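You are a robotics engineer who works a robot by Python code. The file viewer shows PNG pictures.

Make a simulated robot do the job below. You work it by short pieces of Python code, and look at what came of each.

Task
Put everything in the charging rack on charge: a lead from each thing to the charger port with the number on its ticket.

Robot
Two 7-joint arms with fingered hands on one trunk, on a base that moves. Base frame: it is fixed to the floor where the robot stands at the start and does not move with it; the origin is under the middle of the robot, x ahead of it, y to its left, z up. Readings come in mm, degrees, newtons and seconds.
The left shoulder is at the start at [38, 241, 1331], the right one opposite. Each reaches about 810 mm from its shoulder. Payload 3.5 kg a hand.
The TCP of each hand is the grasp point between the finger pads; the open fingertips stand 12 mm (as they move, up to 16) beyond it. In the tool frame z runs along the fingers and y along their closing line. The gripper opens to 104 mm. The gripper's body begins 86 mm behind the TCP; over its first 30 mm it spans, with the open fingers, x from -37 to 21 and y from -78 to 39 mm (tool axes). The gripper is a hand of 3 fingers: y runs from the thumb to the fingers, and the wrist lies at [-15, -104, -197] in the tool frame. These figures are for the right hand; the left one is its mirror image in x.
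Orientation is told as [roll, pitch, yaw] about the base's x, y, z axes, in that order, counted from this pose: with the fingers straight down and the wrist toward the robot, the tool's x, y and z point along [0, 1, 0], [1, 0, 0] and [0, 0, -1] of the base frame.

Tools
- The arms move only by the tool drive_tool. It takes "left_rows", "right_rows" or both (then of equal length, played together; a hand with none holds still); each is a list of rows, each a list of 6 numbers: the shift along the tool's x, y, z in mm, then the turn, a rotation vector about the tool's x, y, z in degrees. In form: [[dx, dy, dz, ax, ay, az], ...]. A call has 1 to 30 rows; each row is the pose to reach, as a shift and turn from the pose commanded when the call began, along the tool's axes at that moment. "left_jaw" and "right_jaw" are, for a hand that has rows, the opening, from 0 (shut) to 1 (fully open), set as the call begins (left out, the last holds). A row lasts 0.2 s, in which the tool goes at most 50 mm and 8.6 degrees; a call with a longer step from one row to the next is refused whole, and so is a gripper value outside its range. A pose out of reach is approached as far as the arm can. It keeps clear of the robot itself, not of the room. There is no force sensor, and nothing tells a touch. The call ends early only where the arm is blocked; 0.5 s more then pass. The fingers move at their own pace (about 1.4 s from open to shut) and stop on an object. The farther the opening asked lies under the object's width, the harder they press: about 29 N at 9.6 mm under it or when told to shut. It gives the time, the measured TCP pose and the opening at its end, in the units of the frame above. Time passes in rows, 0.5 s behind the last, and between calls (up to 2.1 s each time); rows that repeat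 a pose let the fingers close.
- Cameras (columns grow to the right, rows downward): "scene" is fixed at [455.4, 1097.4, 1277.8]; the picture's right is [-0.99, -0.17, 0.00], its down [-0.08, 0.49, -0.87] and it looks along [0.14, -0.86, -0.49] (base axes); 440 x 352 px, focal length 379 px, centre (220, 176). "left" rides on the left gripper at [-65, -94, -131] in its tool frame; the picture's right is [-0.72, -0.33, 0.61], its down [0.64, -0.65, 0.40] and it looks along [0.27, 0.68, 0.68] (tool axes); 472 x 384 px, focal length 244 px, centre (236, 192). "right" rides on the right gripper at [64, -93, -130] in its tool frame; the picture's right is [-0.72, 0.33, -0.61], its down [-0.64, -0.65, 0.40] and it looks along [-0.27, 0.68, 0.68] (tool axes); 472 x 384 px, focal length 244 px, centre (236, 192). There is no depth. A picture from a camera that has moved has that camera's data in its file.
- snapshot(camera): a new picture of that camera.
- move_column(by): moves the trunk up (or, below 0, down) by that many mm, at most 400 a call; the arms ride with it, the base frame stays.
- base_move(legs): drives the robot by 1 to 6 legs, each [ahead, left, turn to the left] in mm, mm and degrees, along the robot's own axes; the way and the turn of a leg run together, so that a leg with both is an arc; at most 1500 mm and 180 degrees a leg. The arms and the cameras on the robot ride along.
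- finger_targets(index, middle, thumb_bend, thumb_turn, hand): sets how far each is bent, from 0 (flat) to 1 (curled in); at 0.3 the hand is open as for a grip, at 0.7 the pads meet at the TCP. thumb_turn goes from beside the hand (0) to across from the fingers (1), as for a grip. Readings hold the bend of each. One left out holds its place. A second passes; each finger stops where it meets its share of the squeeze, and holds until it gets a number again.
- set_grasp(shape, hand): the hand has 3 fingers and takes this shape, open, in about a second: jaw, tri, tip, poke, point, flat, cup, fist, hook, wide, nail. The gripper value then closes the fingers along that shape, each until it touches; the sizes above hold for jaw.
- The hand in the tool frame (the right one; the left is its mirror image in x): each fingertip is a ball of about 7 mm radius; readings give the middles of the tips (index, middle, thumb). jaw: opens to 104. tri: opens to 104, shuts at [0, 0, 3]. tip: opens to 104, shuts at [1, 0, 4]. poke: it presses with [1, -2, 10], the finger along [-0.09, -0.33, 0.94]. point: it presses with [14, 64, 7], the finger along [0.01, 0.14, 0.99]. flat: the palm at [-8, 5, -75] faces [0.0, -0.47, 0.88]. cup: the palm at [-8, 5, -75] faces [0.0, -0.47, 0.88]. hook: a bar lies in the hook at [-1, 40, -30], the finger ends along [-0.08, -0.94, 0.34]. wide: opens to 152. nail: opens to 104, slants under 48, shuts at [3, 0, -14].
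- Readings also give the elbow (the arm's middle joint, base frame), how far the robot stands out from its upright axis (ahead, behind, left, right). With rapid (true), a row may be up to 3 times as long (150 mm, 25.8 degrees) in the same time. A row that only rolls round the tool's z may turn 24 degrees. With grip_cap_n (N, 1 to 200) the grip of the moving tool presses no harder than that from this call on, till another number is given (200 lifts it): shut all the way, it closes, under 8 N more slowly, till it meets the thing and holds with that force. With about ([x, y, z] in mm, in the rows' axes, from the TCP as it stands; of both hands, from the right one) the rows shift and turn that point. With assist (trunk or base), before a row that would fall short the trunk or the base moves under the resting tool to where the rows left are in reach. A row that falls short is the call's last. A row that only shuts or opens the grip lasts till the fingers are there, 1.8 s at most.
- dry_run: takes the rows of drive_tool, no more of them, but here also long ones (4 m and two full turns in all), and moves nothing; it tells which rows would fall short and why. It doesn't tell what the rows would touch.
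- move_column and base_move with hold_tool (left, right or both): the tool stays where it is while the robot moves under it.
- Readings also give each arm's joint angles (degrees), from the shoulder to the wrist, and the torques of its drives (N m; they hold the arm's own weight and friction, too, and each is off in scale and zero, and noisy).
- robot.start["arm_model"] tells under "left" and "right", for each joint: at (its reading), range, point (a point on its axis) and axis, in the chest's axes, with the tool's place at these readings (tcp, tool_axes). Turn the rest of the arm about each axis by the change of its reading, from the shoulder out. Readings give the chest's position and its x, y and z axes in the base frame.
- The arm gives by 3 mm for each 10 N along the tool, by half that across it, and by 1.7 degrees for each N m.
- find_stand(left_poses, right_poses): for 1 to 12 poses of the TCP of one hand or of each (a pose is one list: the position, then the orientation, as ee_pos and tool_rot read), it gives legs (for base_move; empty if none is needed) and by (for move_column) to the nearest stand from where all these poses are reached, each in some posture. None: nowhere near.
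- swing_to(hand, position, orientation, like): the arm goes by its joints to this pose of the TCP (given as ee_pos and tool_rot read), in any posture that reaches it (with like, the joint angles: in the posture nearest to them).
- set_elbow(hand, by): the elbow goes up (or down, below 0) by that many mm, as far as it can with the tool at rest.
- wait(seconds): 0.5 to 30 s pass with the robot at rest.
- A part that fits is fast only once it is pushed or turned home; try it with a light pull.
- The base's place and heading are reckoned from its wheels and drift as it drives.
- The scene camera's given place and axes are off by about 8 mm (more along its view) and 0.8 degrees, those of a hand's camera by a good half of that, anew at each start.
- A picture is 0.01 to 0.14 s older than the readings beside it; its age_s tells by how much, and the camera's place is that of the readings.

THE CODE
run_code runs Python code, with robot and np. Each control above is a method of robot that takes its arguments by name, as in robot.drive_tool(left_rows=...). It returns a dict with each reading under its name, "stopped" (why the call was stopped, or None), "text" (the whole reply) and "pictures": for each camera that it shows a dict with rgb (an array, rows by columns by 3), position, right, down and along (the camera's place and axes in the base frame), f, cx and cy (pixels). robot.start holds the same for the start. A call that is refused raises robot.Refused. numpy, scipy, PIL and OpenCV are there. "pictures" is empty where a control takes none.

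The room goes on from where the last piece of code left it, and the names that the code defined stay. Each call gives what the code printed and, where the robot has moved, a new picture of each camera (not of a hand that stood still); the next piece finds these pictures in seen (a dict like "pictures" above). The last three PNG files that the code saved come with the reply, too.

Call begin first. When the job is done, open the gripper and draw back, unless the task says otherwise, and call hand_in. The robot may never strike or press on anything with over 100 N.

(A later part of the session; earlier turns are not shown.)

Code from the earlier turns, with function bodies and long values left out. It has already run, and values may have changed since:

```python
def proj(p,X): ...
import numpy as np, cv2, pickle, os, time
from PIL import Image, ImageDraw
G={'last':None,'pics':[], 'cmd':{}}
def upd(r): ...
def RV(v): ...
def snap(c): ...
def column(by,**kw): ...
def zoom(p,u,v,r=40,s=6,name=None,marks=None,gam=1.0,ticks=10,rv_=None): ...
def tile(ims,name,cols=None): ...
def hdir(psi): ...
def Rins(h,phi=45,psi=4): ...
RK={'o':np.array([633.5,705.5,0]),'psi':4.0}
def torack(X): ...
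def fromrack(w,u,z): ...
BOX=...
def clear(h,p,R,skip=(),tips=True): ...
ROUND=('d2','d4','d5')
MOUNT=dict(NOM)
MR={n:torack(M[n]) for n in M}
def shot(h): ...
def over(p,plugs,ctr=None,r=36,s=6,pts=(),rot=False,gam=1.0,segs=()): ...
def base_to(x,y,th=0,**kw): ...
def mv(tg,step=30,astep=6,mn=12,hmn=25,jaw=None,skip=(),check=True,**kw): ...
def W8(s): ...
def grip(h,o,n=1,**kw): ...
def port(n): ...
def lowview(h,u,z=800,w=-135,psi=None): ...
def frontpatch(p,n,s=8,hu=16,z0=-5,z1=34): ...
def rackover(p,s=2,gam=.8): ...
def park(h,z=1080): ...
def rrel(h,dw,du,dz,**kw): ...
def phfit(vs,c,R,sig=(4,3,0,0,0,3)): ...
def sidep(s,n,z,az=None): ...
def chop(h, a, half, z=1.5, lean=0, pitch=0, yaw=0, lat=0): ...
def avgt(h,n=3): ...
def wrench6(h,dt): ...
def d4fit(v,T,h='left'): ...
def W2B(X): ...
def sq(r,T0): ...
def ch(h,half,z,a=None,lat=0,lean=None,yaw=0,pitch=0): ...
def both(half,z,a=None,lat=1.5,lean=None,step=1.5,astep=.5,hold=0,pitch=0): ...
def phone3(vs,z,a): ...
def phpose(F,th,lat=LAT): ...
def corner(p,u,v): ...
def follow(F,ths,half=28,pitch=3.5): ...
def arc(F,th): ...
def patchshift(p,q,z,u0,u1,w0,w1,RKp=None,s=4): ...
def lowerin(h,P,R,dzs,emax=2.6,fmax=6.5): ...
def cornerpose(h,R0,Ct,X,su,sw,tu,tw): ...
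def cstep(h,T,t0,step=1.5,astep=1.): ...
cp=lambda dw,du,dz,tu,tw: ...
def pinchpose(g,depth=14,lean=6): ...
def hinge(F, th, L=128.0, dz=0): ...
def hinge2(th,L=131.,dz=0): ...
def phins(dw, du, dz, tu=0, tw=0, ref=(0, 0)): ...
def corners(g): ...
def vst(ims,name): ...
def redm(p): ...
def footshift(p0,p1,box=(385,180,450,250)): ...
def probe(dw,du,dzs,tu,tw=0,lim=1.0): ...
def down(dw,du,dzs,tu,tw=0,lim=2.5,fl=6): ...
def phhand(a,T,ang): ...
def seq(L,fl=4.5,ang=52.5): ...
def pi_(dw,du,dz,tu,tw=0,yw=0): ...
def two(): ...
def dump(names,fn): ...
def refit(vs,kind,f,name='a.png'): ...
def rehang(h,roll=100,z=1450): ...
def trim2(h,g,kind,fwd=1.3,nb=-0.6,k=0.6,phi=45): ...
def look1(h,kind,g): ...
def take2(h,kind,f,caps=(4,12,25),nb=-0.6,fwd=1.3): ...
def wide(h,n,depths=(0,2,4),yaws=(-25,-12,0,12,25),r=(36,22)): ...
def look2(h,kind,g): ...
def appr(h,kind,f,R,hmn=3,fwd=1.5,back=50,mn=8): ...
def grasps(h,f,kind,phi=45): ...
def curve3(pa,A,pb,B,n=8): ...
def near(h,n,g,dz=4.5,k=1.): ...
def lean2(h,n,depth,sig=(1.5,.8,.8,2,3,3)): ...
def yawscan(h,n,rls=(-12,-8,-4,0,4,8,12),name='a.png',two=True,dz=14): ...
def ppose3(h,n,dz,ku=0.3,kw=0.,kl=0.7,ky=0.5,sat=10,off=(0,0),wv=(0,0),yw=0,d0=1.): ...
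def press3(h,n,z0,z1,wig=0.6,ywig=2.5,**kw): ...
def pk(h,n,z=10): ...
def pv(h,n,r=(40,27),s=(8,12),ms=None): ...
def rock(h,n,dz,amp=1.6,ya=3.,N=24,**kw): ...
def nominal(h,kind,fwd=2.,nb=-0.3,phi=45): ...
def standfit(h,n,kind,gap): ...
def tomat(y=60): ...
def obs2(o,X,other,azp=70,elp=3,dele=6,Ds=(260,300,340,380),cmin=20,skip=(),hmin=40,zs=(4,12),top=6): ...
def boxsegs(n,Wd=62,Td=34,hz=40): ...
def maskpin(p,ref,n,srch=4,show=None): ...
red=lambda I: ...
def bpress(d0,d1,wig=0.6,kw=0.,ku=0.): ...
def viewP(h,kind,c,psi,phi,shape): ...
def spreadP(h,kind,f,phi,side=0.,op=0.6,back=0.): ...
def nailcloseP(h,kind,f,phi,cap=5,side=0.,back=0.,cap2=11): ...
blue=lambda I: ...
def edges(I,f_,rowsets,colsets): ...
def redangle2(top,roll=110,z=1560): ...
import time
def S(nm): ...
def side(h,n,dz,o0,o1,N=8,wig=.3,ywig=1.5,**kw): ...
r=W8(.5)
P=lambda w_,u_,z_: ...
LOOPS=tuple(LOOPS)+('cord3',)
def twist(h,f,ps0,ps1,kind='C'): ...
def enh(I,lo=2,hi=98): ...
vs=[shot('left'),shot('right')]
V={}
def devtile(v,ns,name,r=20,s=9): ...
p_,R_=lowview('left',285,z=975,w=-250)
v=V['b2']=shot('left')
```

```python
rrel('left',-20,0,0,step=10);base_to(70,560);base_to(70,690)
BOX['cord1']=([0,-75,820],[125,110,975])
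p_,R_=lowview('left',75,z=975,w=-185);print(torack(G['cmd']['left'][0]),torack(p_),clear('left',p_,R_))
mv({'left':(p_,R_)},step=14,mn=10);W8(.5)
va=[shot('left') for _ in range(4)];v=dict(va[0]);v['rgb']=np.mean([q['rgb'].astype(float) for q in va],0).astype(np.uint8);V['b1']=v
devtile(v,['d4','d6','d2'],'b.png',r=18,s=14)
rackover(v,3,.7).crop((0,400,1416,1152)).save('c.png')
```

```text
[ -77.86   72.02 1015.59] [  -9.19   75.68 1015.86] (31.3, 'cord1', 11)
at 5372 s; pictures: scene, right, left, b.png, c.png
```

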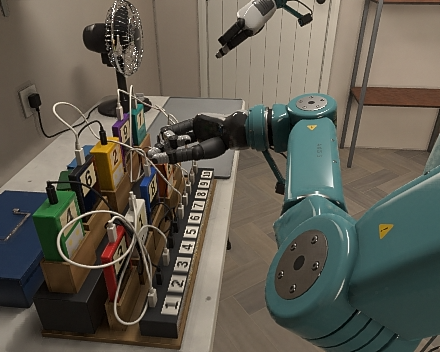

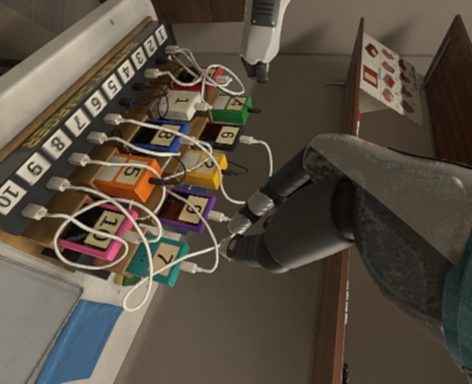

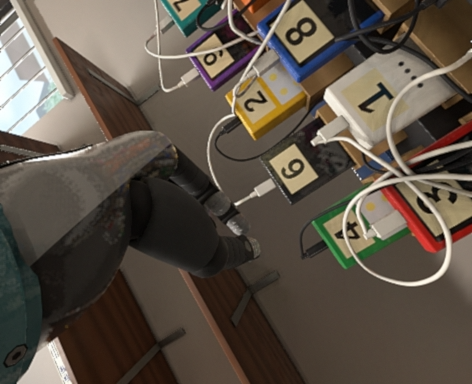

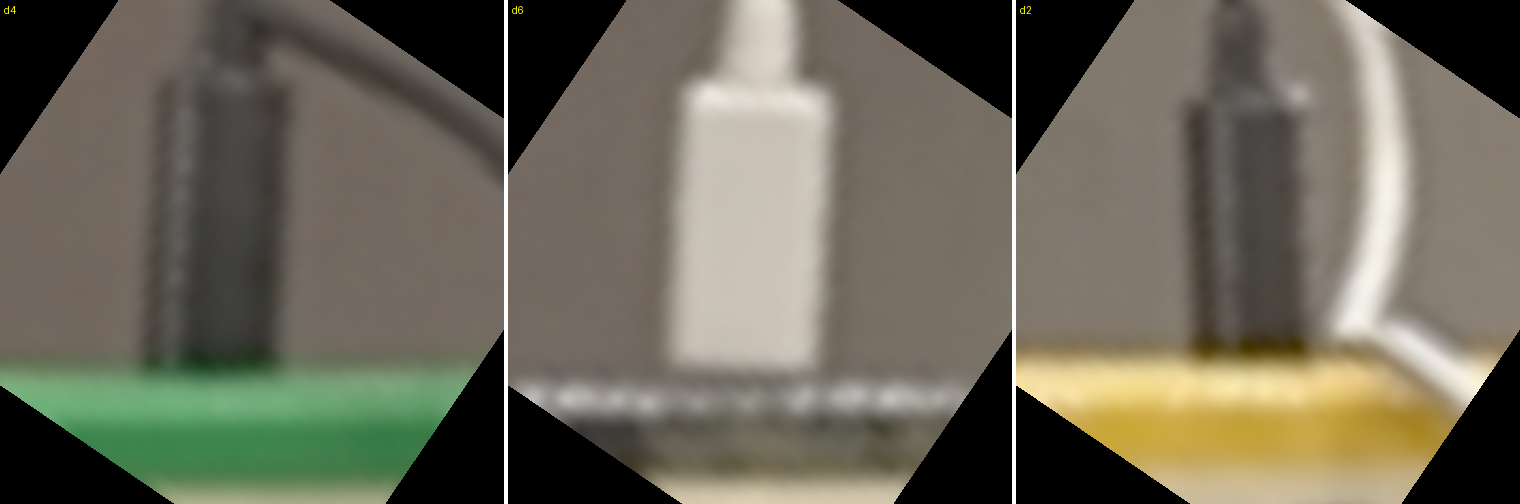

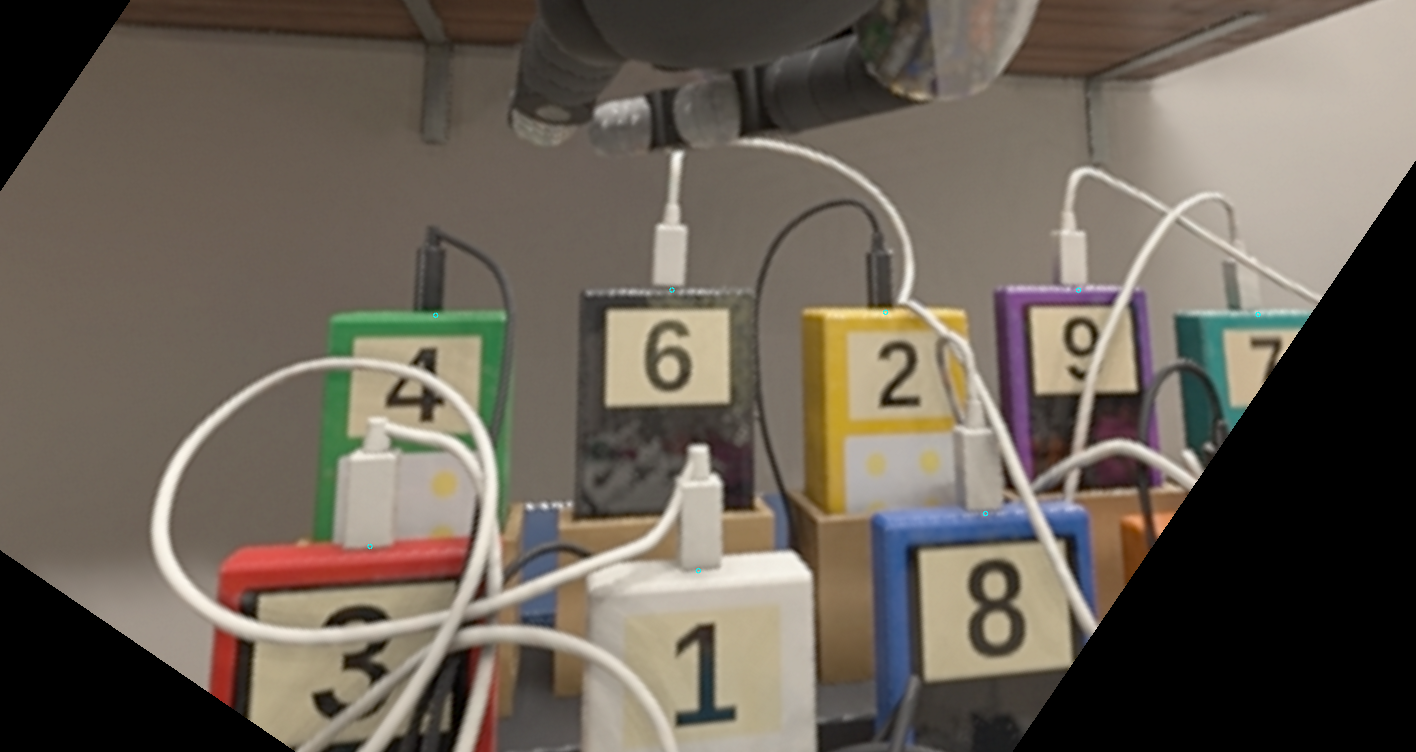

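```python
def avgshot(h,N=5):
    va=[shot(h) for _ in range(N)];v=dict(va[0]);v['rgb']=np.mean([q['rgb'].astype(float) for q in va],0).astype(np.uint8);return v
R_=RV(-12*hdir(RK['psi']+90))@Rins('left',10,RK['psi']+34);cam=fromrack(-75,95,977);p_=cam-R_@MOUNT['left'][0]
print(torack(p_),clear('left',p_,R_),clear('left',p_,R_,LOOPS))
mv({'left':(p_,R_)},step=10,mn=10);W8(.5);v=avgshot('left');V['d6']=v
tile([frontpatch(v,'d6',s=16,hu=18,z0=-12),frontpatch(V['b1'],'d6',s=16,hu=18,z0=-12),frontpatch(V['b2'],'d9',s=16,hu=18,z0=-12)],'a.png')
```

```text
[  88.47   95.68 1053.52] (36.7, 'd6plug', 11) (36.7, 'd6plug', 11)
at 5375 s; pictures: scene, left, a.png
```

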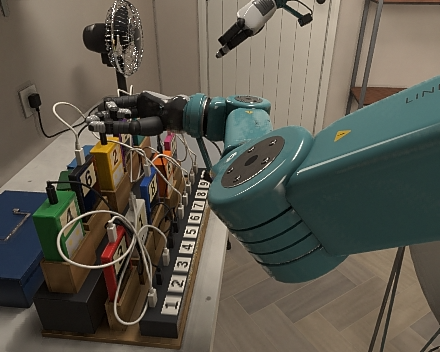

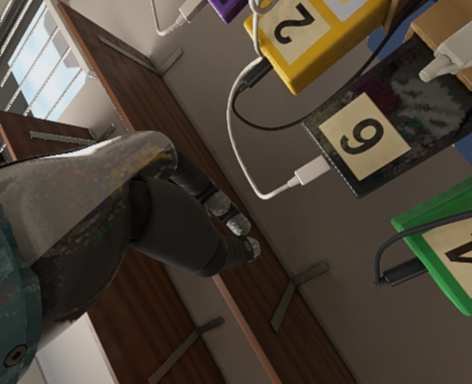

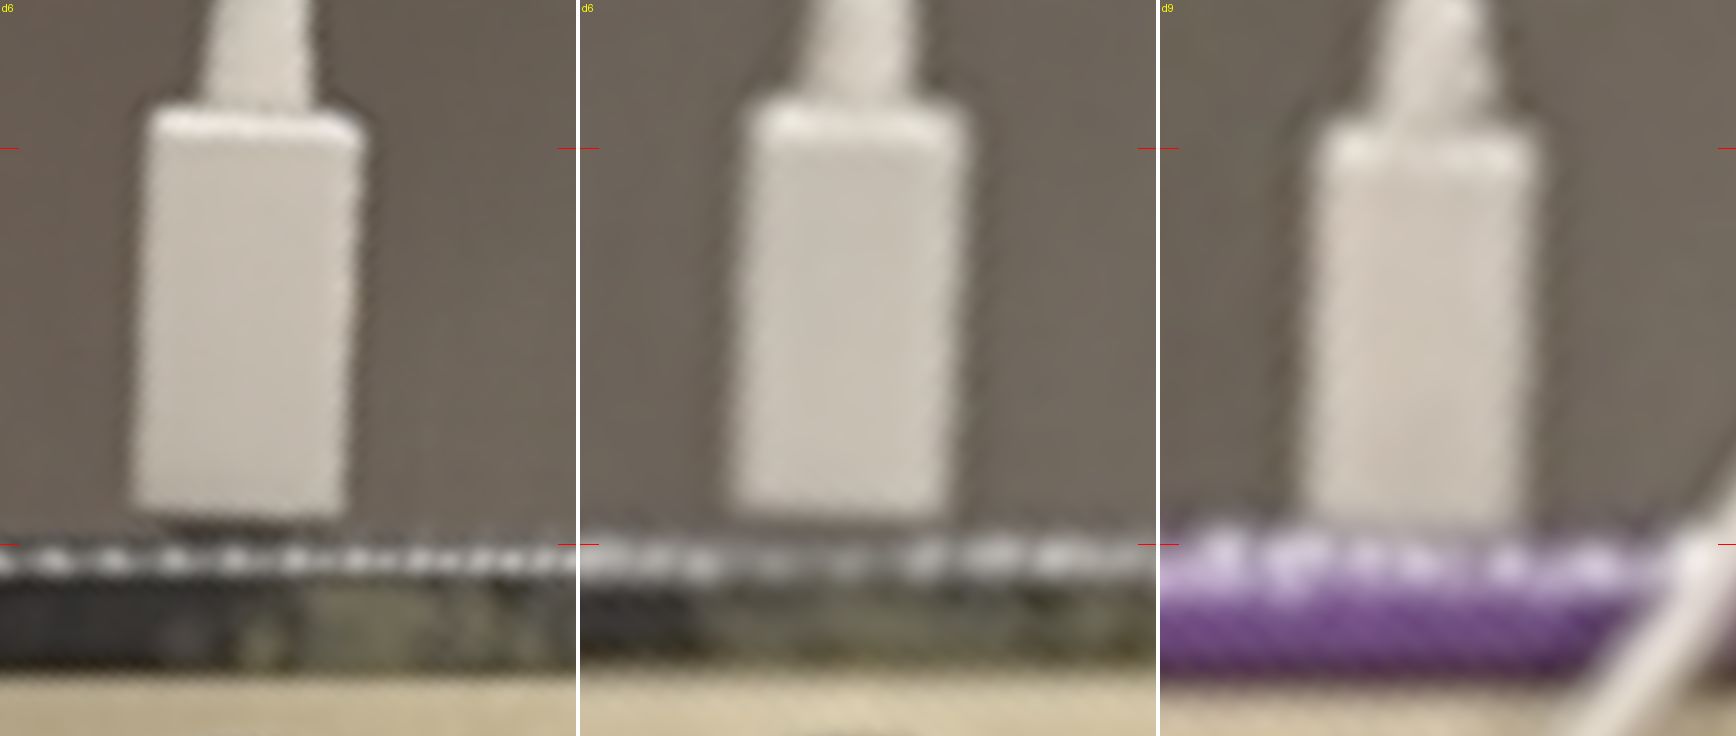

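```python
def closepose(n_,D=205):
    L=[]
    for pit in (12,20):
        for du in (-15,-45,15,40):
          for dD in (0,25):
            R_=RV(-pit*hdir(RK['psi']+90))@Rins('left',10,RK['psi']+34);cam=fromrack(MR[n_][0]-D-dD,MR[n_][1]+du,MR[n_][2]+2);p_=cam-R_@MOUNT['left'][0]
            c=clear('left',p_,R_)[0];L.append((min(c,30)-abs(du+15)/8-dD/5-pit/4,p_,R_,c,pit,du,dD))
    L.sort(key=lambda t:-t[0]);return L[0]
def closeview(n_):
    b=closepose(n_);print(n_,torack(b[1]).round(),b[3:])
    p0,R0_=G['cmd']['left'];t0=torack(p0);t1=torack(b[1]);wm=min(t0[0],t1[0],-45)
    mv({'left':[(fromrack(wm,t0[1],max(t0[2],t1[2])),None),(fromrack(wm,t1[1],max(t0[2],t1[2])),b[2]),(b[1],b[2])]},step=14,mn=8);W8(.5)
    v=V[n_]=avgshot('left');return frontpatch(v,n_,s=14,hu=16,z0=-12)
Is=[frontpatch(V['d6'],'d6',s=14,hu=16,z0=-12)]
for n_ in ('d1','d3','d4'):
    try: Is.append(closeview(n_))
    except Exception as e: print(n_,e)
tile(Is,'a.png')
```

```text
d1 [  0. 151. 990.] (26.5, 20, 40, 0)
d1 dry: left hand would fall short: row 21 (row 21: the arm would meet the robot's body; short by 13.0 mm and 0.0 degrees; the last pose is in reach with the trunk moved by -50.0 mm; with assist the robot looks for a place from which the rows are in reach)
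d3 [ -25.    0. 1003.] (25.2, 20, -15, 25)
d4 [  89.    0. 1043.] (29.5, 12, -15, 0)
at 5384 s; pictures: scene, left, a.png
```

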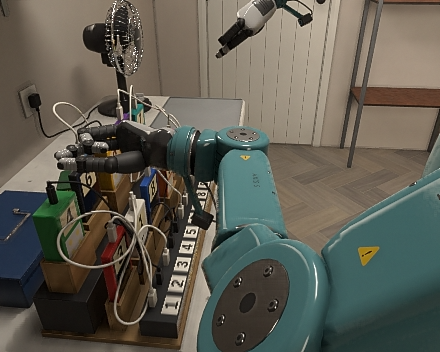

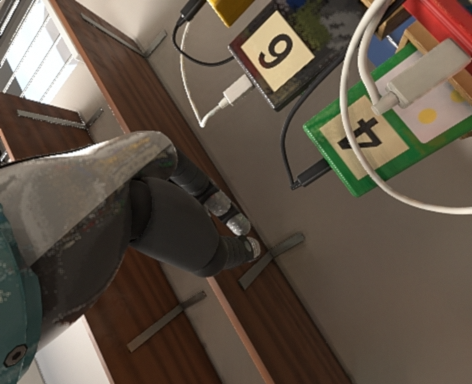

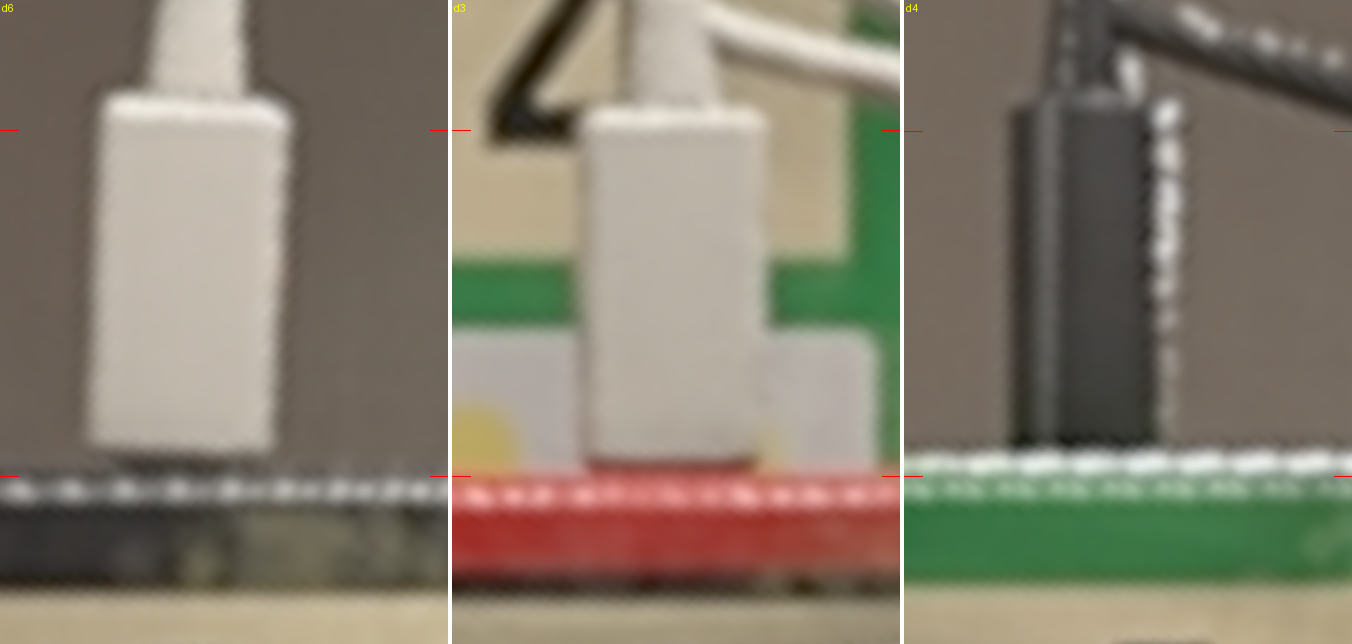

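```python
p0,R0_=G['cmd']['left'];t0=torack(p0)
mv({'left':(fromrack(-40,t0[1],1050),None)},step=14,mn=8)
Is=[]
for n_,bxy in (('d1',(50,600)),('d8',(55,520)),('d9',(110,440)),('d10',(80,330)),('d7',(130,340))):
    try:
        p0,R0_=G['cmd']['left'];t0=torack(p0)
        if t0[0]>-40: mv({'left':(fromrack(-45,t0[1],max(t0[2],1040)),None)},step=14,mn=8)
        b=G['last']['robot x, y, heading']
        if bxy[0]<b[0]: base_to(bxy[0],b[1])
        base_to(min(b[0],bxy[0]),bxy[1]);base_to(*bxy,hold_tool='both')
        Is.append(closeview(n_))
    except Exception as e: print(n_,e)
tile(Is[:3],'a.png')
if Is[3:]: tile(Is[3:],'b.png')
```

```text
d1 [  0. 151. 990.] (26.5, 20, 40, 0)
d8 [   0.  192. 1003.] (41.1, 20, -15, 0)
d9 [  89.  288. 1053.] (34.1, 12, -15, 0)
d10 [ -25.  384. 1003.] (9.4, 20, -15, 25)
d7 [  77.  384. 1063.] (26.0, 20, -15, 0)
at 5426 s; pictures: scene, right, left, a.png, b.png
```

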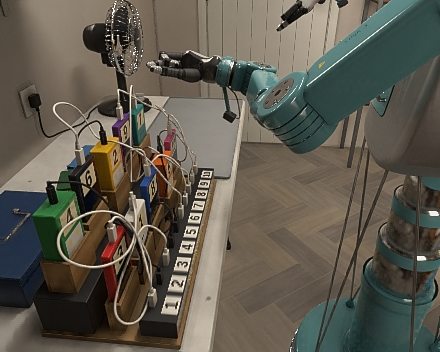

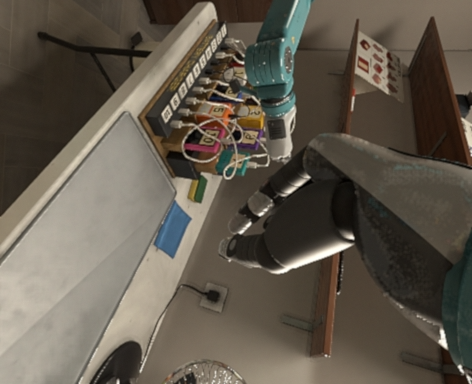

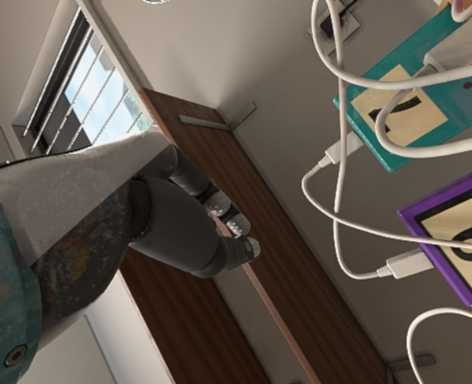

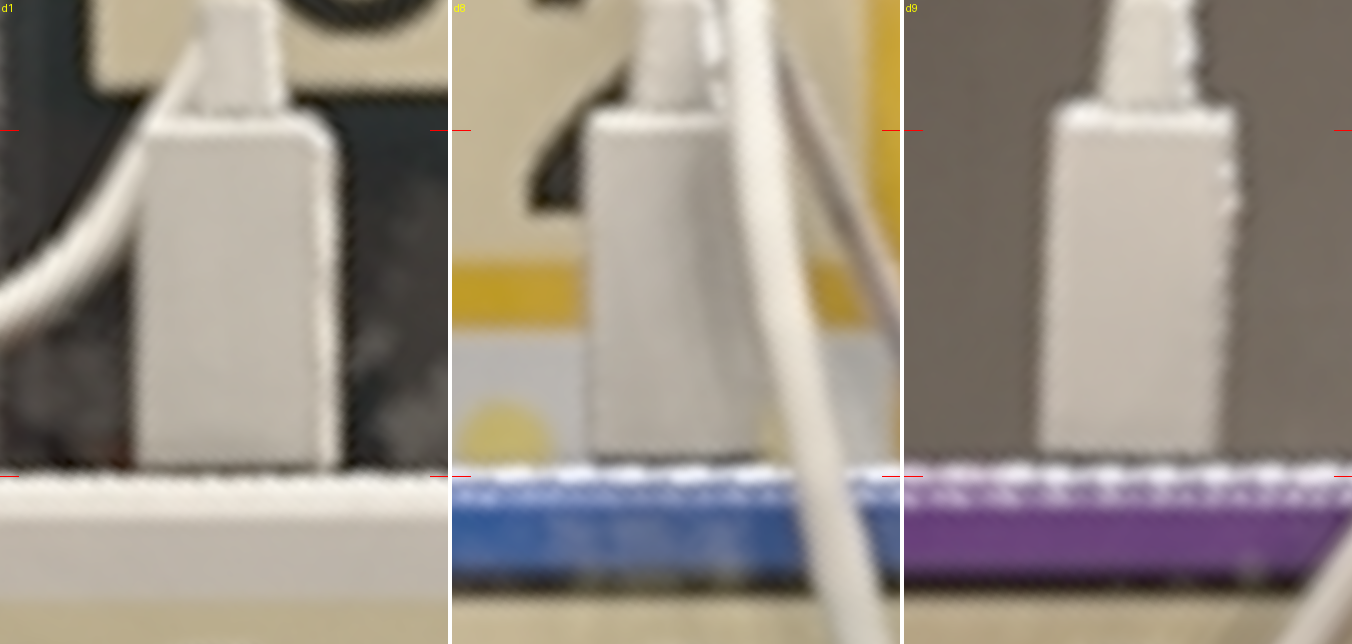

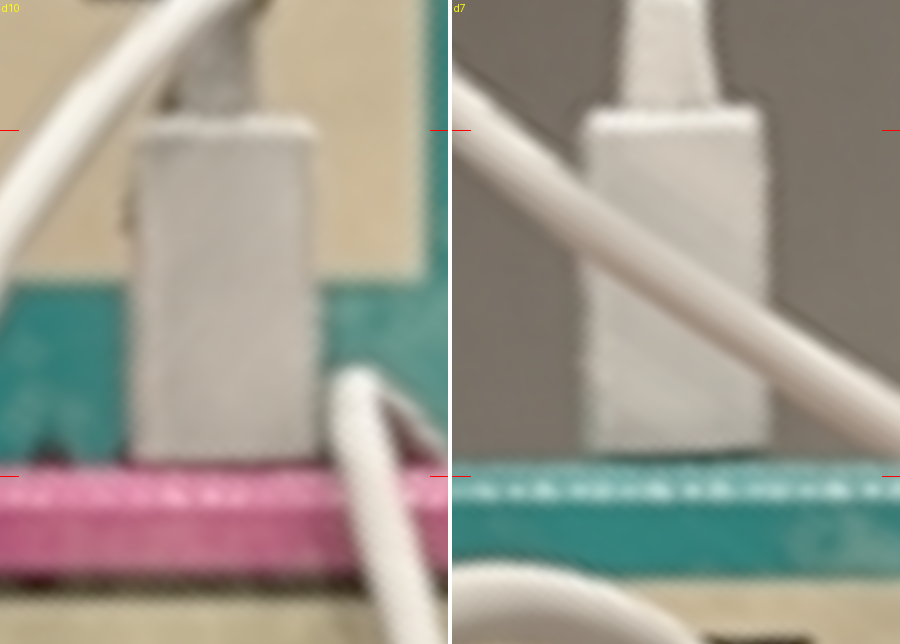

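```python
p0,R0_=G['cmd']['left'];t0=torack(p0)
mv({'left':(fromrack(-45,t0[1],1090),None)},step=14,mn=8)
b=G['last']['robot x, y, heading'];base_to(60,b[1]);
mv({'left':park('left',1130),'right':park('right',1130)},step=18,mn=20)
base_to(60,400)
for q in ('left','right'): upd(robot.set_grasp(shape='jaw',hand=q));grip(q,1.0,grip_cap_n=200)
r=W8(5);print(r['text'][:900])
for q in ('left','right'): print(q,torack(G['cmd'][q][0]).round(),clear(q,*G['cmd'][q]))
vs=[shot('left'),shot('right')]
rackover(vs[1],3,.75).save('a.png');v=snap('scene');zoom(v,130,215,130,4).save('b.png');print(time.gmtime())
```

```text
Traceback (most recent call last):
  File "code772", line 4, in <module>
    mv({'left':park('left',1130),'right':park('right',1130)},step=18,mn=20)
    ~~^^^^^^^^^^^^^^^^^^^^^^^^^^^^^^^^^^^^^^^^^^^^^^^^^^^^^^^^^^^^^^^^^^^^^
Exception: dry: left hand would fall short: row 7, 8, 9, 10, 11, 12, 13 (row 7: joint 4 at its end (1 is at the shoulder); short by 9.0 mm and 3.0 degrees; another posture of the arm reaches the last pose; with assist the robot looks for a place from which the rows are in reach)
at 5429 s; pictures: scene, right, left
```

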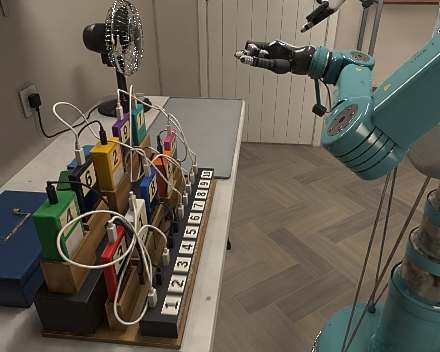

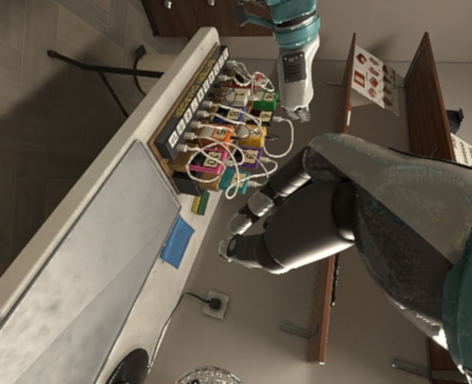

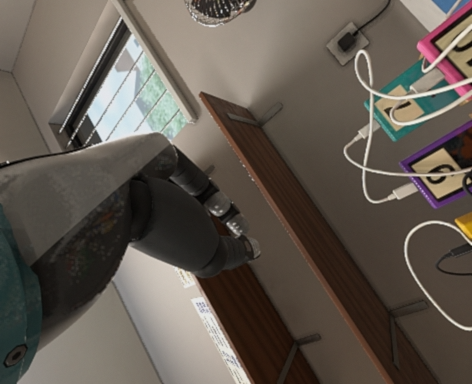

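```python
column(70);base_to(60,230)
for q in ('left','right'): upd(robot.set_grasp(shape='jaw',hand=q));grip(q,1.0,grip_cap_n=200)
r=W8(5)
for q in ('left','right'): print(q,r[q+'_ee_pos'],r[q+'_opening'],clear(q,*G['cmd'][q]))
vs=[shot('left'),shot('right')]
c_=proj(vs[1],fromrack(60,200,880)); over(vs[1],[],fromrack(60,200,880),r=110,s=4,rot=True,gam=.75).save('a.png'); v=snap('scene'); zoom(v,130,215,130,4).save('b.png')
```

```text
left [528.1, 275.7, 1160.3] 101.6 (200.4, 'loop10', 11)
right [459.7, -106.4, 1160.8] 98.1 (441.1, 'table', 11)
at 5441 s; pictures: scene, right, left, a.png, b.png
```

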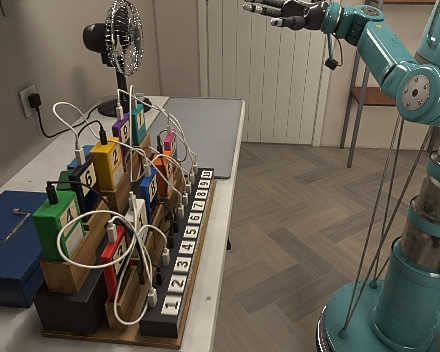

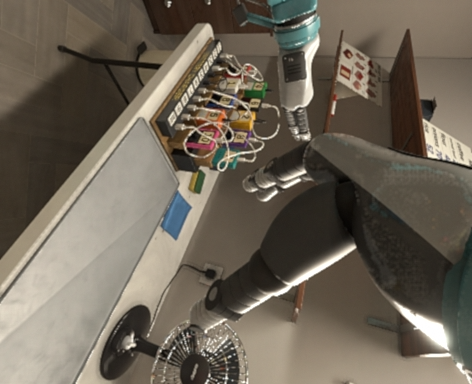

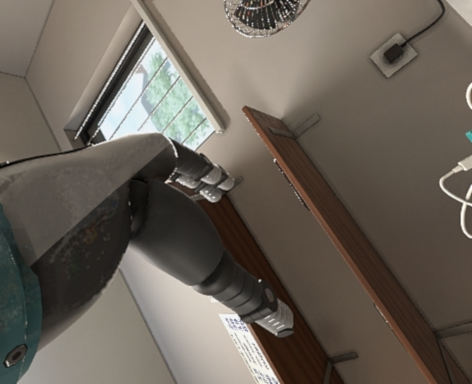

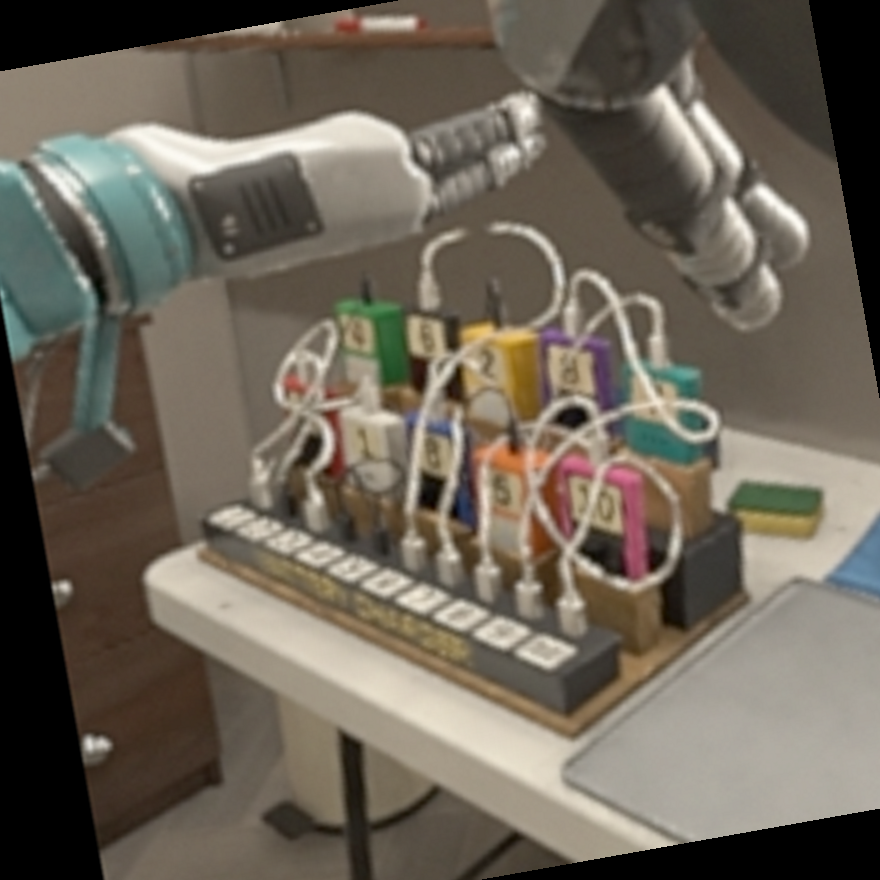

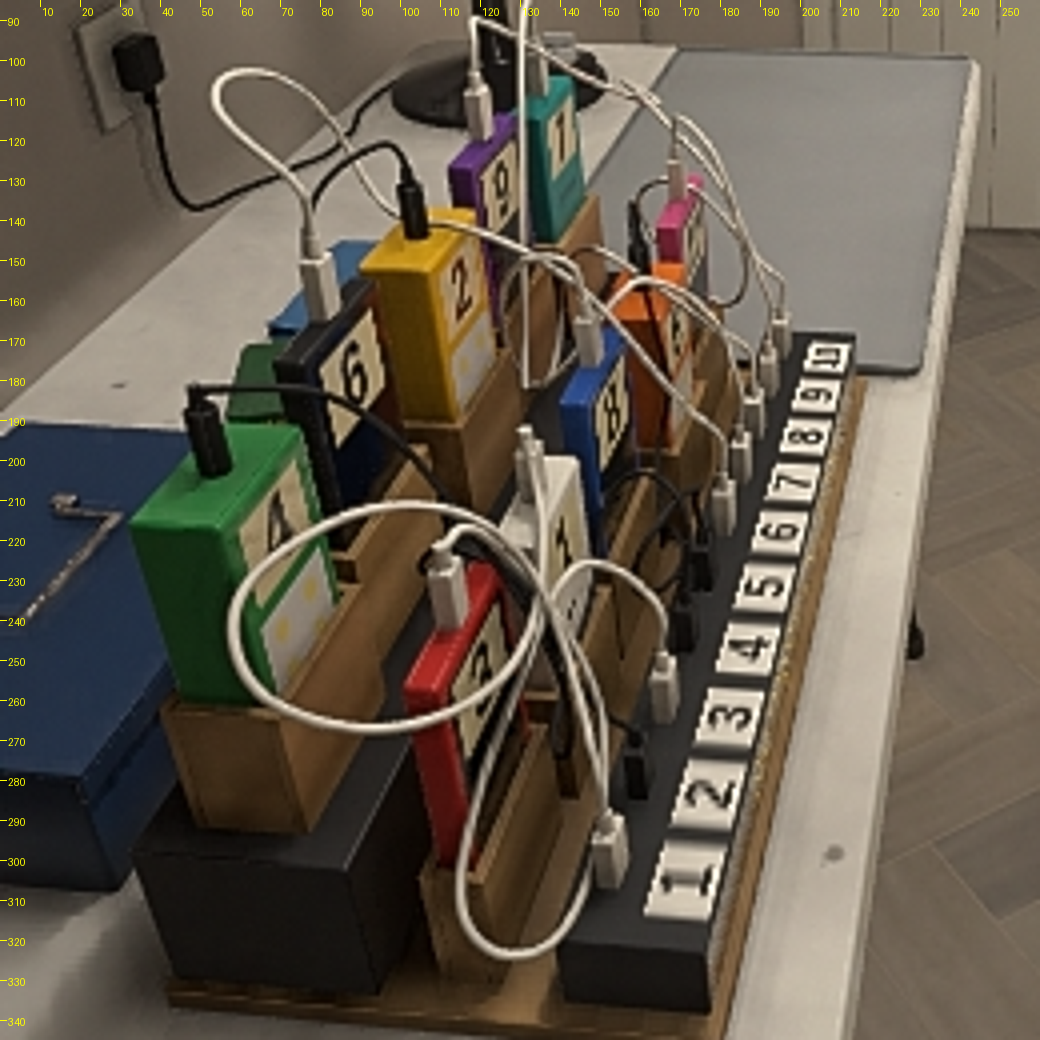

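Request:
hand_in()

```text
Handed in.
```

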